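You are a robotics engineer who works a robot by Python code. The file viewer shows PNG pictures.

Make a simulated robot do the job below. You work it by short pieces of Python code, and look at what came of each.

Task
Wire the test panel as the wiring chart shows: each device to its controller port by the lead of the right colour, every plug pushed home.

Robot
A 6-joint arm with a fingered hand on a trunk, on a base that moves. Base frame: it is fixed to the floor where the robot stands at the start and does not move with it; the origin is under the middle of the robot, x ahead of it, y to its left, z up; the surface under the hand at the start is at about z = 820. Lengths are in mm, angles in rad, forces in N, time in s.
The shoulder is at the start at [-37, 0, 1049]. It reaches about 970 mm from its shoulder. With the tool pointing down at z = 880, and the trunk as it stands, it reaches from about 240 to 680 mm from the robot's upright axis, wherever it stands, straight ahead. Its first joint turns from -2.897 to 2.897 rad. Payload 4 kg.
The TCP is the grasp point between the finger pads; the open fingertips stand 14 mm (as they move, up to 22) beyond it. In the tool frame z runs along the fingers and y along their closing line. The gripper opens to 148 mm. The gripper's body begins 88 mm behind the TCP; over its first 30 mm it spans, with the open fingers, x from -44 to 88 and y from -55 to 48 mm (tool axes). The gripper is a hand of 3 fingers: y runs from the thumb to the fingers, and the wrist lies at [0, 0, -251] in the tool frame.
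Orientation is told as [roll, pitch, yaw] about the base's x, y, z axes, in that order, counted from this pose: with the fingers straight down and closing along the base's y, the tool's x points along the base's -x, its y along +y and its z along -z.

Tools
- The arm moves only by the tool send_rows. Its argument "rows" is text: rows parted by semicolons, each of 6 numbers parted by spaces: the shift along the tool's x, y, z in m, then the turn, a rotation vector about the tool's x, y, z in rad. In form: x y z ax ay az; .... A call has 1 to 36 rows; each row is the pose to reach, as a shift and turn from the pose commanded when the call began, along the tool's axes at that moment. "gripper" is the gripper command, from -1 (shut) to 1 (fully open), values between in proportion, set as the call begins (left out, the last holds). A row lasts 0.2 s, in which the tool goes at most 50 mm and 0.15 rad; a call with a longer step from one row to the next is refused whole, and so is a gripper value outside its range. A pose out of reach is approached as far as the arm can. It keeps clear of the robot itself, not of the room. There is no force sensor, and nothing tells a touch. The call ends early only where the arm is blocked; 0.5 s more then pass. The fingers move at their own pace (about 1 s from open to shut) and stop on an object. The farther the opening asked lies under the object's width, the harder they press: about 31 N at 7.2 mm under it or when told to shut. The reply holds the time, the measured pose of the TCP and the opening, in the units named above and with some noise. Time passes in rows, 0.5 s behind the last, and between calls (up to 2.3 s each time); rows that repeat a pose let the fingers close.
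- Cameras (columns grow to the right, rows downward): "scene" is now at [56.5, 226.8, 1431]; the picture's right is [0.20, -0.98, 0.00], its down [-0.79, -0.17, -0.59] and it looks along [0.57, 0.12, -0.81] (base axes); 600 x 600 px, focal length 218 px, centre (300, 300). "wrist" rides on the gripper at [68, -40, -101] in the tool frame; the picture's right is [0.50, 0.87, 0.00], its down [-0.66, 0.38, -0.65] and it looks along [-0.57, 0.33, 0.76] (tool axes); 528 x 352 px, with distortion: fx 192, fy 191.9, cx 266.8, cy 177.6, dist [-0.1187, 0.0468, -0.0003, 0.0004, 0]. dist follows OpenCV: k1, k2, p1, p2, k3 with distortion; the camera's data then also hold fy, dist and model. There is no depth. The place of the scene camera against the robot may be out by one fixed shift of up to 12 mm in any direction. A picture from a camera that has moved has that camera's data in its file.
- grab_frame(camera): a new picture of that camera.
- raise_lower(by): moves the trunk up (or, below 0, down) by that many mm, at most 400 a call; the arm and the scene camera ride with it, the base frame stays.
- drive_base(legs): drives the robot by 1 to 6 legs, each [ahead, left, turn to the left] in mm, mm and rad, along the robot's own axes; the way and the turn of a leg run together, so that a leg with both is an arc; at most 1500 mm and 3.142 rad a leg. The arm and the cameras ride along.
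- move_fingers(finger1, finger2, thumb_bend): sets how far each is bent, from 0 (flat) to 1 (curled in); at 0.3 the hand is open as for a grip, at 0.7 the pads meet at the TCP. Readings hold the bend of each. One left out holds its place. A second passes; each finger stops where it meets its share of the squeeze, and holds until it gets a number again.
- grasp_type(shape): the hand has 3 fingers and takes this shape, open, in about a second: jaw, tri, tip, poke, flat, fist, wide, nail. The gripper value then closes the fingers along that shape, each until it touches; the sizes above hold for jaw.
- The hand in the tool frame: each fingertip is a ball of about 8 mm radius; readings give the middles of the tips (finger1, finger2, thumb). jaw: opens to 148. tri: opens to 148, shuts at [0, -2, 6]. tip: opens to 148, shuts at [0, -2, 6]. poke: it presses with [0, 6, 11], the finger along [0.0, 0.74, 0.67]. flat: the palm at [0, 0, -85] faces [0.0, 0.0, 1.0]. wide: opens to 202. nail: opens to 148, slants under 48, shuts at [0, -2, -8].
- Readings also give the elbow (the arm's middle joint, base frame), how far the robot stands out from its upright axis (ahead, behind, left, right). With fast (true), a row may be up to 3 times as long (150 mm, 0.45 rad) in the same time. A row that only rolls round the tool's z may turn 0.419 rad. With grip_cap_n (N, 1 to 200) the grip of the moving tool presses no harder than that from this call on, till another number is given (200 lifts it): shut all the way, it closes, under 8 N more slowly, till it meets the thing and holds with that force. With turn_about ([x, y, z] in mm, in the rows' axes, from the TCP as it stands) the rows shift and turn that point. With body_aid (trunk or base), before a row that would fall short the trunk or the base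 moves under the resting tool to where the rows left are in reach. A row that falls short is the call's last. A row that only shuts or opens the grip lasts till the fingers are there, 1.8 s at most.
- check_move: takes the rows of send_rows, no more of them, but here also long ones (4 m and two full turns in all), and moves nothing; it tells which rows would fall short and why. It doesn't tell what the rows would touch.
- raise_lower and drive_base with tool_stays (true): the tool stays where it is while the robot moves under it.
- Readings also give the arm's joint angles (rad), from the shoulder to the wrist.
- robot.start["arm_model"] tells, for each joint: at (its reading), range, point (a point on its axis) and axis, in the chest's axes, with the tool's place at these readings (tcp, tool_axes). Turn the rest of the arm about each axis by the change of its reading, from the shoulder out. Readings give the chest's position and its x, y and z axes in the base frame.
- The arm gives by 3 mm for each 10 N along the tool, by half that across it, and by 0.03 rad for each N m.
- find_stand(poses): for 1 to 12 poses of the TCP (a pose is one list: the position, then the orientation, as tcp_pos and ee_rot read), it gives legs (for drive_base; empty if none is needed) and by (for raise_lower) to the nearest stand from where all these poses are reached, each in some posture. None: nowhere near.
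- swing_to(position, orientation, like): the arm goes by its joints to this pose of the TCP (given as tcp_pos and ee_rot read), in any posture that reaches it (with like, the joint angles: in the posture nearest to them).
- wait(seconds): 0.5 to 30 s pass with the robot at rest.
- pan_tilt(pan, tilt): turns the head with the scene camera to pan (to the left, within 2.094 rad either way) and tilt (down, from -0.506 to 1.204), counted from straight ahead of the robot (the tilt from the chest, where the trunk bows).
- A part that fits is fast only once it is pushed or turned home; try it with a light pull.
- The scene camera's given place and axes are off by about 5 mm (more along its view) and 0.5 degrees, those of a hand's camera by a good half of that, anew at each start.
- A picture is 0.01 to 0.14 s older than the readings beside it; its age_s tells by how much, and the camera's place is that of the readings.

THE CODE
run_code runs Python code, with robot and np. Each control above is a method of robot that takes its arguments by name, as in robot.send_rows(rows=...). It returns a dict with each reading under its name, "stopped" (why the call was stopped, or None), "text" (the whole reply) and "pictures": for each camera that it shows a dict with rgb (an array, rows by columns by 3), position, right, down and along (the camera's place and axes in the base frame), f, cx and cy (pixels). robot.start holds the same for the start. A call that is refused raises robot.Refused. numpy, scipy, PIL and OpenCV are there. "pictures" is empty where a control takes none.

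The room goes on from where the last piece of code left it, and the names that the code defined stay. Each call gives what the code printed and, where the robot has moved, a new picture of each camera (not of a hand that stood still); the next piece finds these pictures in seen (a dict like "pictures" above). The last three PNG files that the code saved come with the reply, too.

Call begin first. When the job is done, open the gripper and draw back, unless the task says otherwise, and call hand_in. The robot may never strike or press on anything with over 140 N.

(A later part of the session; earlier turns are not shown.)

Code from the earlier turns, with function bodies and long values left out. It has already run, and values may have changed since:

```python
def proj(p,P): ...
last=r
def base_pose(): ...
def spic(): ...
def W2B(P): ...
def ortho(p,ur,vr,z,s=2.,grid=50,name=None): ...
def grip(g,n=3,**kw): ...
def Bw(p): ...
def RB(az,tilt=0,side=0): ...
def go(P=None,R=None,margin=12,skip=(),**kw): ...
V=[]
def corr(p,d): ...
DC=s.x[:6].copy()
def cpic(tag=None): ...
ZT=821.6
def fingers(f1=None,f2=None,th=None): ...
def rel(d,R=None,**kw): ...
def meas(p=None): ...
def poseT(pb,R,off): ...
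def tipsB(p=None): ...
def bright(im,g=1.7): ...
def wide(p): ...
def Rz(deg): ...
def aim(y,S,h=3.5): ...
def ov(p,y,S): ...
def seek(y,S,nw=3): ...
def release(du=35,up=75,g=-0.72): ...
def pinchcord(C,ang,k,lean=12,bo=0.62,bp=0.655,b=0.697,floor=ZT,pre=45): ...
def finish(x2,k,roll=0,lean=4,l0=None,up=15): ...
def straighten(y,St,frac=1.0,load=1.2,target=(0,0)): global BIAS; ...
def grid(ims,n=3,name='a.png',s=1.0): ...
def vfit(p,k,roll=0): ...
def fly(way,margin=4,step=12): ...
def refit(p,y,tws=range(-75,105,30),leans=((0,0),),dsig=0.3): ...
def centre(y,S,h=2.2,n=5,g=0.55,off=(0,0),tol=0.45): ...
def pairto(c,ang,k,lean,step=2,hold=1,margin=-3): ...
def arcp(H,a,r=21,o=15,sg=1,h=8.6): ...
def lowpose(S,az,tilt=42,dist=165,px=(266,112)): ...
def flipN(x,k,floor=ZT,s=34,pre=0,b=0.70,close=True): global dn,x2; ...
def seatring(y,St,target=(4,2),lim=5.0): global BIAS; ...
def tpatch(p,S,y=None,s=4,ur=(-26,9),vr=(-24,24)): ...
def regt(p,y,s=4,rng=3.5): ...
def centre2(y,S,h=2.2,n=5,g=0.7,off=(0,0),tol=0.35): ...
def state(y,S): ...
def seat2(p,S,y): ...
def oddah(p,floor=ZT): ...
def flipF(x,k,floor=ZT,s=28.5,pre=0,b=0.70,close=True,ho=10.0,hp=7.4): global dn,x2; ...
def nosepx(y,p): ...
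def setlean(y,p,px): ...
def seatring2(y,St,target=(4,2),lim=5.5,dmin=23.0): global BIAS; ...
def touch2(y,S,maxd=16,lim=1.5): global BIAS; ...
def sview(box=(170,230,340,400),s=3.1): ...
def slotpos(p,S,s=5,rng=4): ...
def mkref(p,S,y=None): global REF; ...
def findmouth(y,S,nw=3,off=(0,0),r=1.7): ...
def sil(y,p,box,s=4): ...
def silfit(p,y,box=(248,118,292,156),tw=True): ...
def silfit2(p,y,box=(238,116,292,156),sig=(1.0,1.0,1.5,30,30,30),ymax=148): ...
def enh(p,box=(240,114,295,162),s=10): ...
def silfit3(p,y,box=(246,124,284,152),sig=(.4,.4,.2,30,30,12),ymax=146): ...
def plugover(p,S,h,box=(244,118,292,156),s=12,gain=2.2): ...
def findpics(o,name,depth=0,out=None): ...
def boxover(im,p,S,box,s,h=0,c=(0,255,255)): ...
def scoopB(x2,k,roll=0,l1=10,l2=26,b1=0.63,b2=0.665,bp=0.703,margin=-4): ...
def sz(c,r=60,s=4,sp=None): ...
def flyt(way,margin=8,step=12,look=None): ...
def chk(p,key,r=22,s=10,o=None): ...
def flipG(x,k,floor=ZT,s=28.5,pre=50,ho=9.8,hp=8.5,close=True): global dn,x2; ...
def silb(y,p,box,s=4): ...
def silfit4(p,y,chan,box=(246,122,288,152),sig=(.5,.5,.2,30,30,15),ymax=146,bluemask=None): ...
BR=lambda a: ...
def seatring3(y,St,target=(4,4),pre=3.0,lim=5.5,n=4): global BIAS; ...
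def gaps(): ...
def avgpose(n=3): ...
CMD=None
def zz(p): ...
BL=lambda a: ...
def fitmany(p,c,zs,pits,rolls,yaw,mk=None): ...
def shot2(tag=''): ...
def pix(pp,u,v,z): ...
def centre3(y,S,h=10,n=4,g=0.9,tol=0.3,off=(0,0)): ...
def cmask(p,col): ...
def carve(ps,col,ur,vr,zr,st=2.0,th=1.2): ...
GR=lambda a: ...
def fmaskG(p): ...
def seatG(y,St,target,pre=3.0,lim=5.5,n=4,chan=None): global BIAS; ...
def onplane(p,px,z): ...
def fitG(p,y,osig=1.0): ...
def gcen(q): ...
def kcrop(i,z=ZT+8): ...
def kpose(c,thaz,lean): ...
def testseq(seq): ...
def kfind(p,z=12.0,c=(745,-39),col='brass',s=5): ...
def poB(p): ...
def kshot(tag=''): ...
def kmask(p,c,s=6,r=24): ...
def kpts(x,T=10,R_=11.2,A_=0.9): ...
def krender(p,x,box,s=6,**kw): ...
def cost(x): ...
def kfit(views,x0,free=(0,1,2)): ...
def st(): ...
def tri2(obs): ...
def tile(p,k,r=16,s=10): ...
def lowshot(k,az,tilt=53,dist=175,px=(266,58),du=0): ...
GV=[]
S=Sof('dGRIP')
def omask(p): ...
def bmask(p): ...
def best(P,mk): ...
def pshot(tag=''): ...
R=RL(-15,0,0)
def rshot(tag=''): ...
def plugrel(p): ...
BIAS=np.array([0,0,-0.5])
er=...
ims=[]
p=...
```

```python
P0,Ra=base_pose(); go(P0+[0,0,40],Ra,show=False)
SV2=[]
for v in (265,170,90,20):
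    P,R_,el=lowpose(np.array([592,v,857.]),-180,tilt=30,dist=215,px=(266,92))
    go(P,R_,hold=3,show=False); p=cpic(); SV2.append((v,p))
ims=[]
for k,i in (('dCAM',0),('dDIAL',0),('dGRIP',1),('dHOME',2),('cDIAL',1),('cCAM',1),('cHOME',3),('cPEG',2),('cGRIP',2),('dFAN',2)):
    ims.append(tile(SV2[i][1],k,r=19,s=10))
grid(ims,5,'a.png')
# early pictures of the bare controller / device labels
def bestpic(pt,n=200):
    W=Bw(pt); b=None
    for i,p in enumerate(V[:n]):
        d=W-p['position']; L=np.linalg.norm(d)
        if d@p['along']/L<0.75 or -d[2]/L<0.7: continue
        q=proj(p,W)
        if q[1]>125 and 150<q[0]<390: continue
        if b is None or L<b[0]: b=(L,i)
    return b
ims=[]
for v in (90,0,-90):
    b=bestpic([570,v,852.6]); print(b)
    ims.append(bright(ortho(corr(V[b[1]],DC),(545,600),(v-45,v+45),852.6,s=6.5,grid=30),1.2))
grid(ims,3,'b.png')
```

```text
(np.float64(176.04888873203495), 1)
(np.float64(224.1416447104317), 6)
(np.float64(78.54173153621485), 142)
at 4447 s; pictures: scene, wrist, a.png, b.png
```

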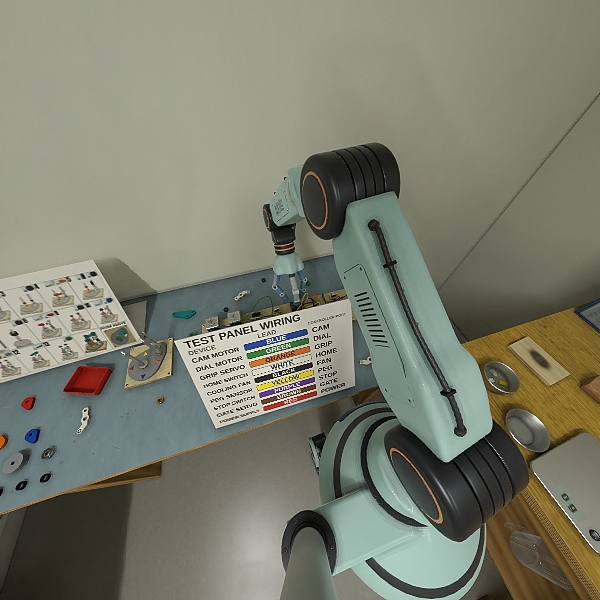

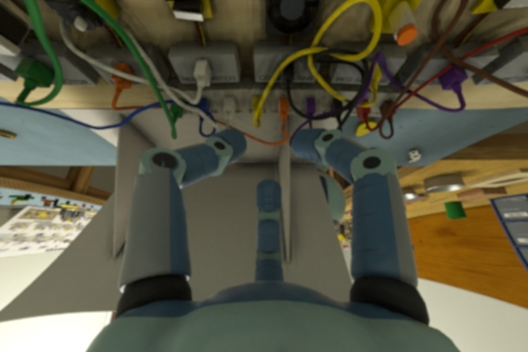

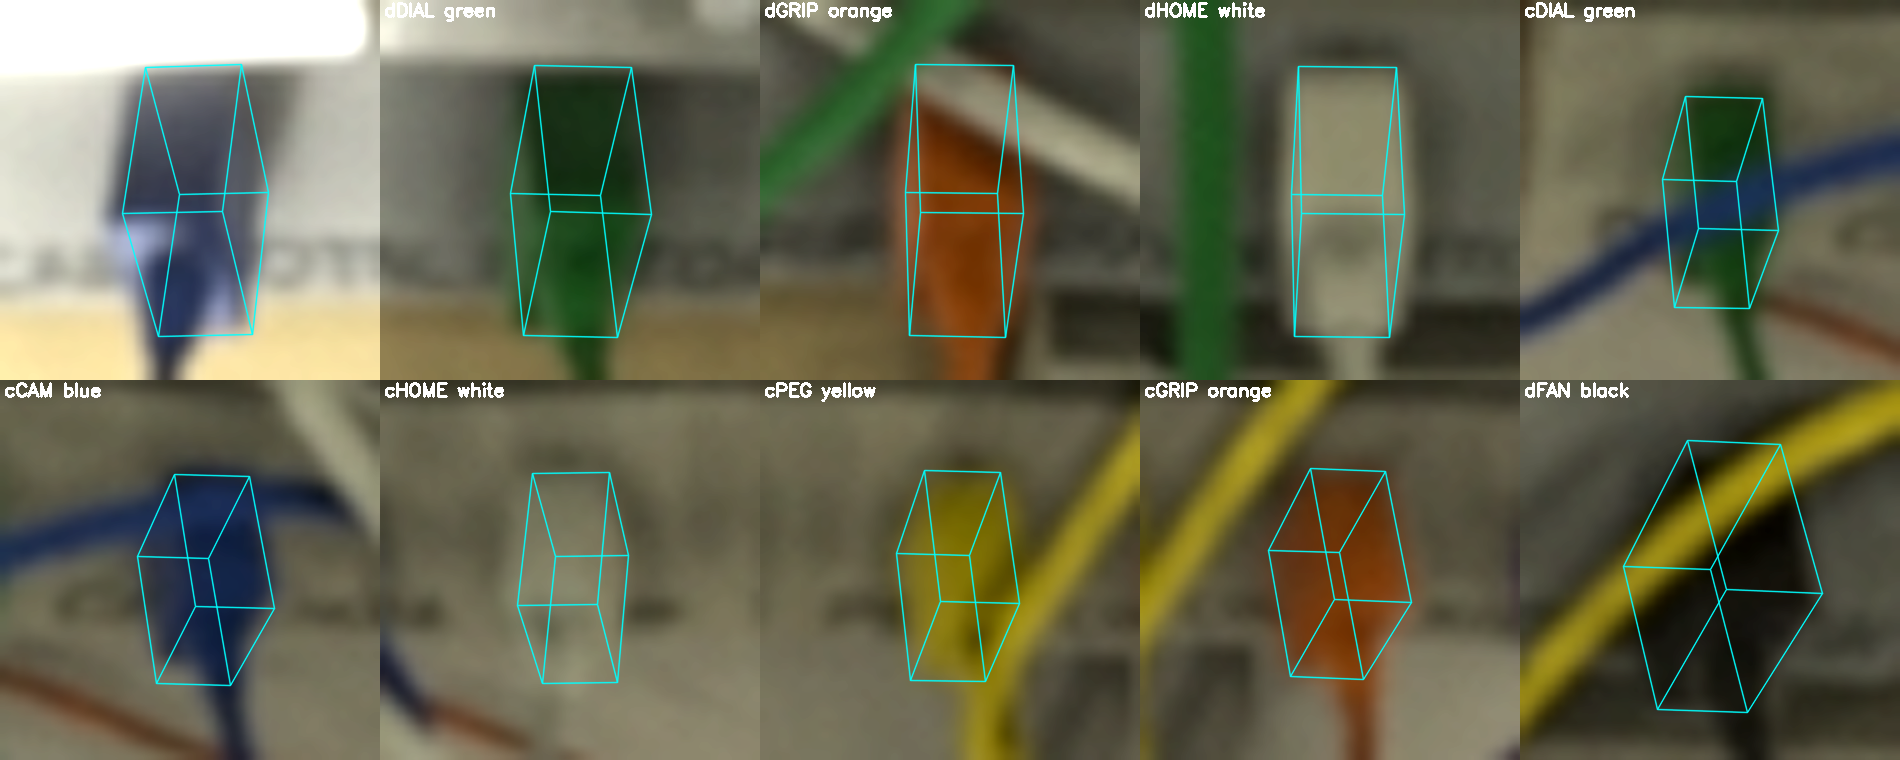

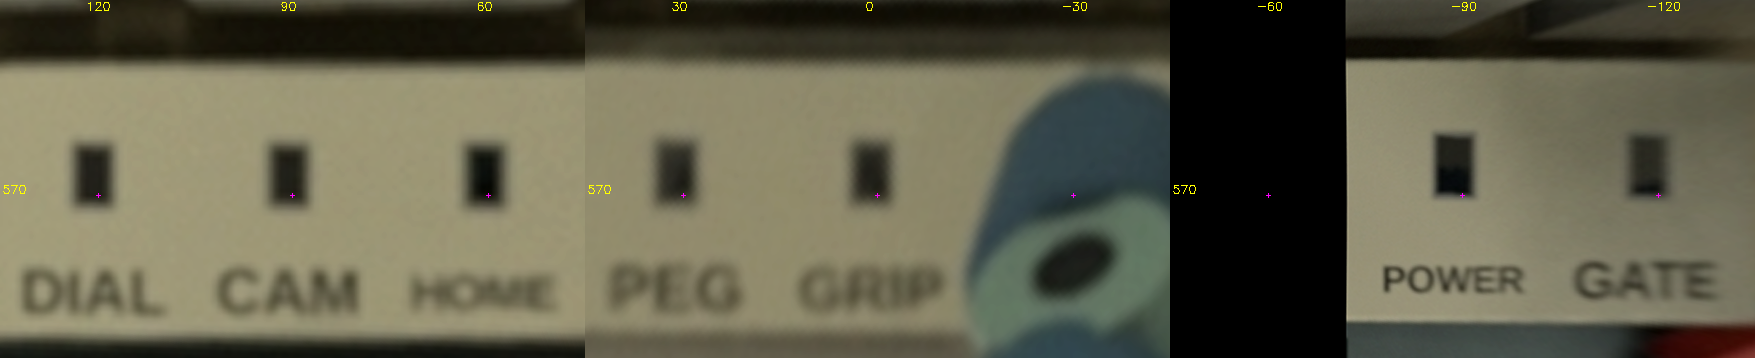

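```python
P0,Ra=base_pose()
go(P0+[0,0,60],Ra,show=False)
Rn=RB(-150,0); go(Bw([660,-150,1080]),Rn,show=False)
go(Bw([640,-260,1180]),RB(-120,0),show=False,hold=2)
r=grip(1.0,6); st()
ims=[]
b=None
for i in range(0,14):
    p=corr(V[i],DC); q=proj(p,Bw([565,-45,852.6])); print(i,np.round(q),round(np.linalg.norm(Bw([565,-45,852.6])-p['position'])),end=' | ')
    if 20<q[0]<500 and 15<q[1]<130: ims.append(bright(ortho(p,(545,600),(-100,15),852.6,s=5,grid=30),1.2))
grid(ims[:3],3,'a.png')
sp_now=spic(); sp0=robot.start['pictures']['scene']
a0=ortho(sp0,(300,900),(-400,800),ZT,s=1.5,grid=100); a1=ortho(sp_now,(300,900),(-400,800),ZT,s=1.5,grid=100)
grid([a0,a1],1,'b.png')
```

```text
tcp bench [ 638.5 -259.6 1180.1] bend [0.3, 0.3, 0.31]
0 [247. 190.] 314 | 1 [248. 248.] 224 | 2 [226. 245.] 231 | 3 [216.  80.] 194 | 4 [ 173. -372.] 296 | 5 [ -117. -1262.] 193 | 6 [197. 136.] 220 | 7 [255. 178.] 241 | 8 [350. 182.] 260 | 9 [316. 262.] 330 | 10 [231. 325.] 383 | 11 [231. 173.] 335 | 12 [224. 245.] 230 | 13 [174. 215.] 297 |
at 4452 s; pictures: scene, wrist, a.png, b.png
```

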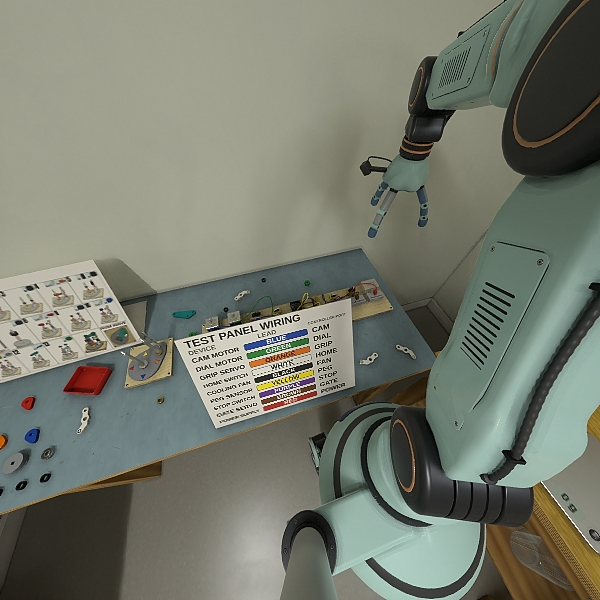

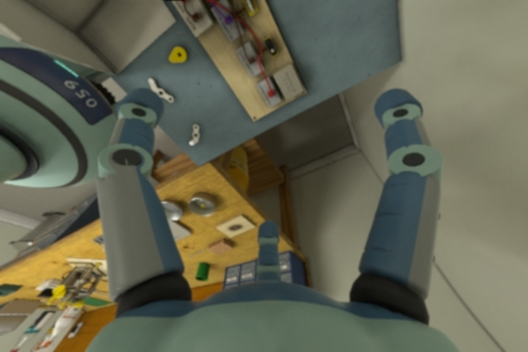

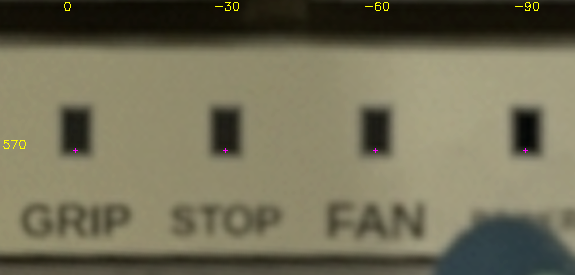

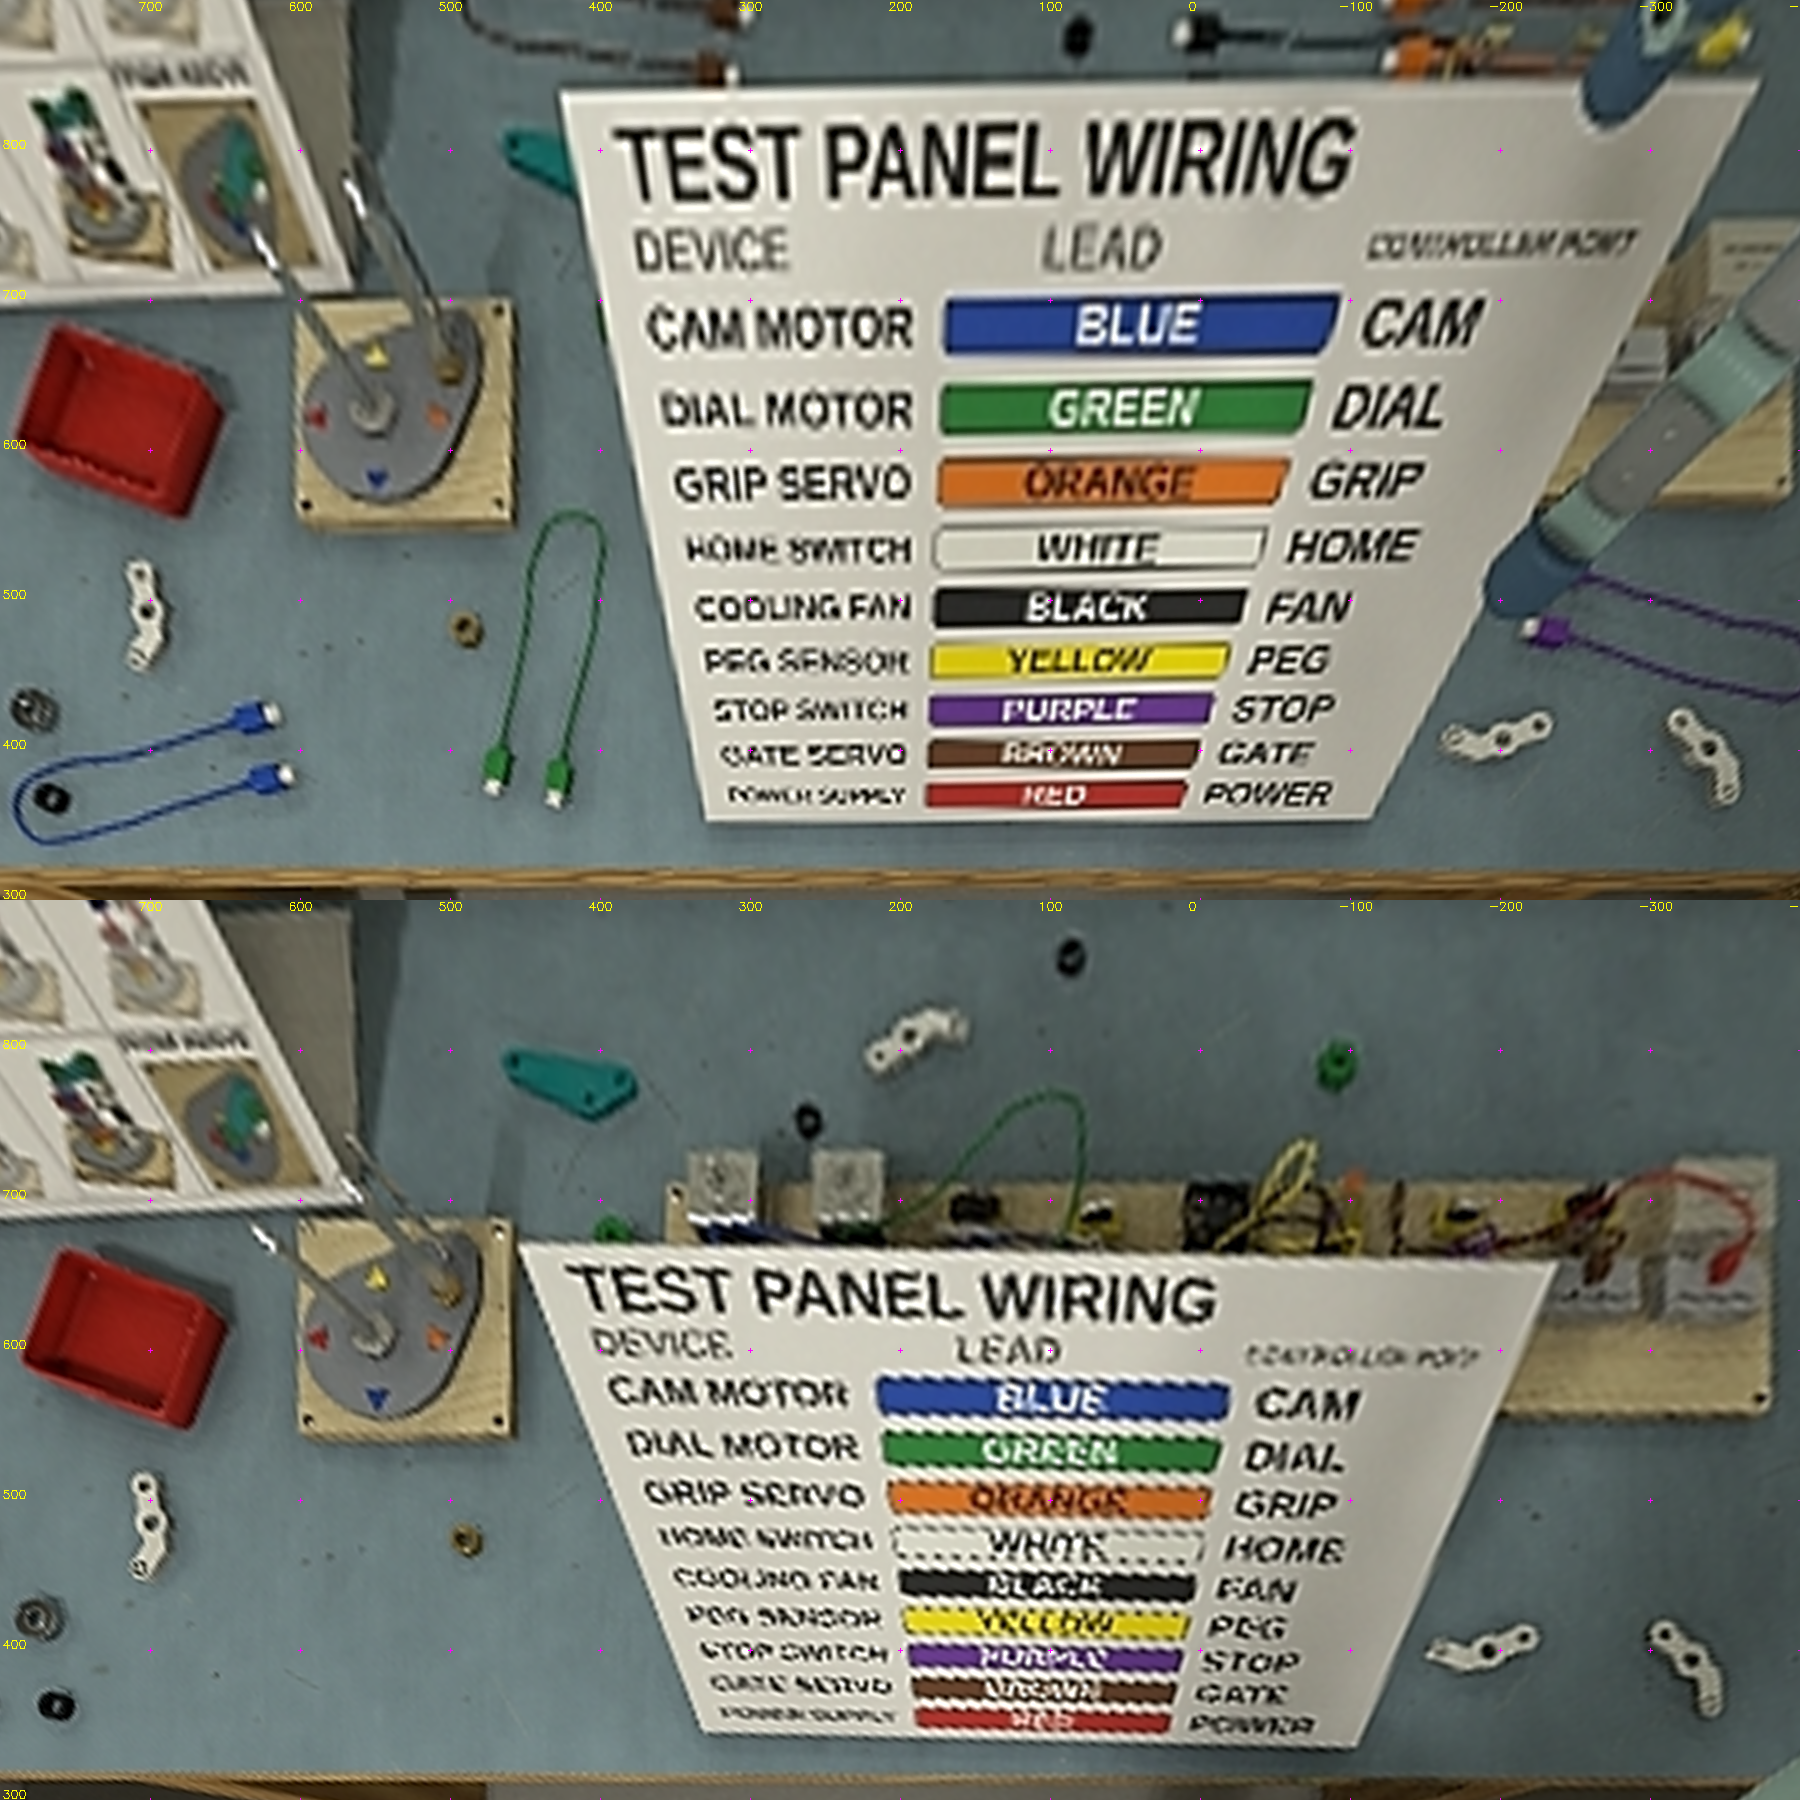

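```python
def bestof(idx,pt):
    W=Bw(pt); b=None
    for i in idx:
        p=V[i]; d=W-p['position']; L=np.linalg.norm(d)
        if d@p['along']/L<0.55 or -d[2]/L<0.6: continue
        q=proj(p,W)
        if not(25<q[0]<500 and 20<q[1]<300): continue
        if q[1]>105 and 70<q[0]<470: continue
        if b is None or L<b[0]: b=(L,i)
    return b
pts={'lever':(795,190),'spacer1':(840,92),'spacer2':(742,260),'knob1':(767,-73),'ycam':(495,-147),'knob2':(665,390)}
e_=[];l_=[]
for n,(u,v) in pts.items():
    for lst,idx in ((e_,range(0,40)),(l_,range(len(V)-260,len(V)))):
        b=bestof(idx,[u,v,ZT+6]); print(n,b,end='; ')
        if b is None: lst.append(np.zeros((300,300,3),np.uint8)); continue
        lst.append(bright(ortho(corr(V[b[1]],DC),(u-50,u+50),(v-50,v+50),ZT+7,s=3,grid=25),1.3))
grid(e_+l_,6)
```

```text
lever (np.float64(280.0633650550637), 13); lever (np.float64(219.93346781225986), 2828); spacer1 (np.float64(138.49101076244537), 24); spacer1 (np.float64(322.26706840608324), 2806); spacer2 None; spacer2 None; knob1 None; knob1 (np.float64(276.30900625021184), 2653); ycam (np.float64(236.45016665886075), 5); ycam (np.float64(349.6348918150825), 2740); knob2 None; knob2 (np.float64(303.1707731138777), 2721);
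at 4452 s; pictures: a.png
```

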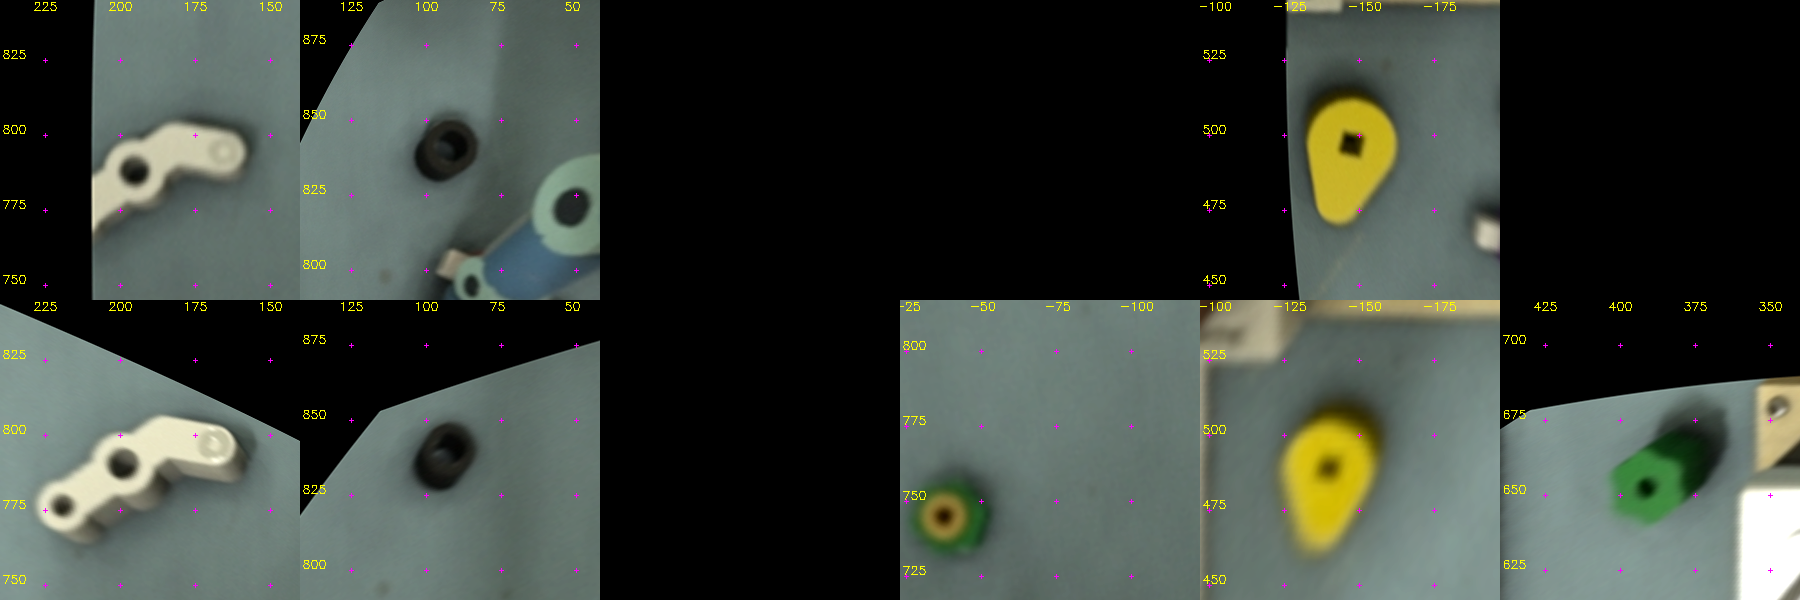

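Request:
hand_in()

```text
Handed in.
```

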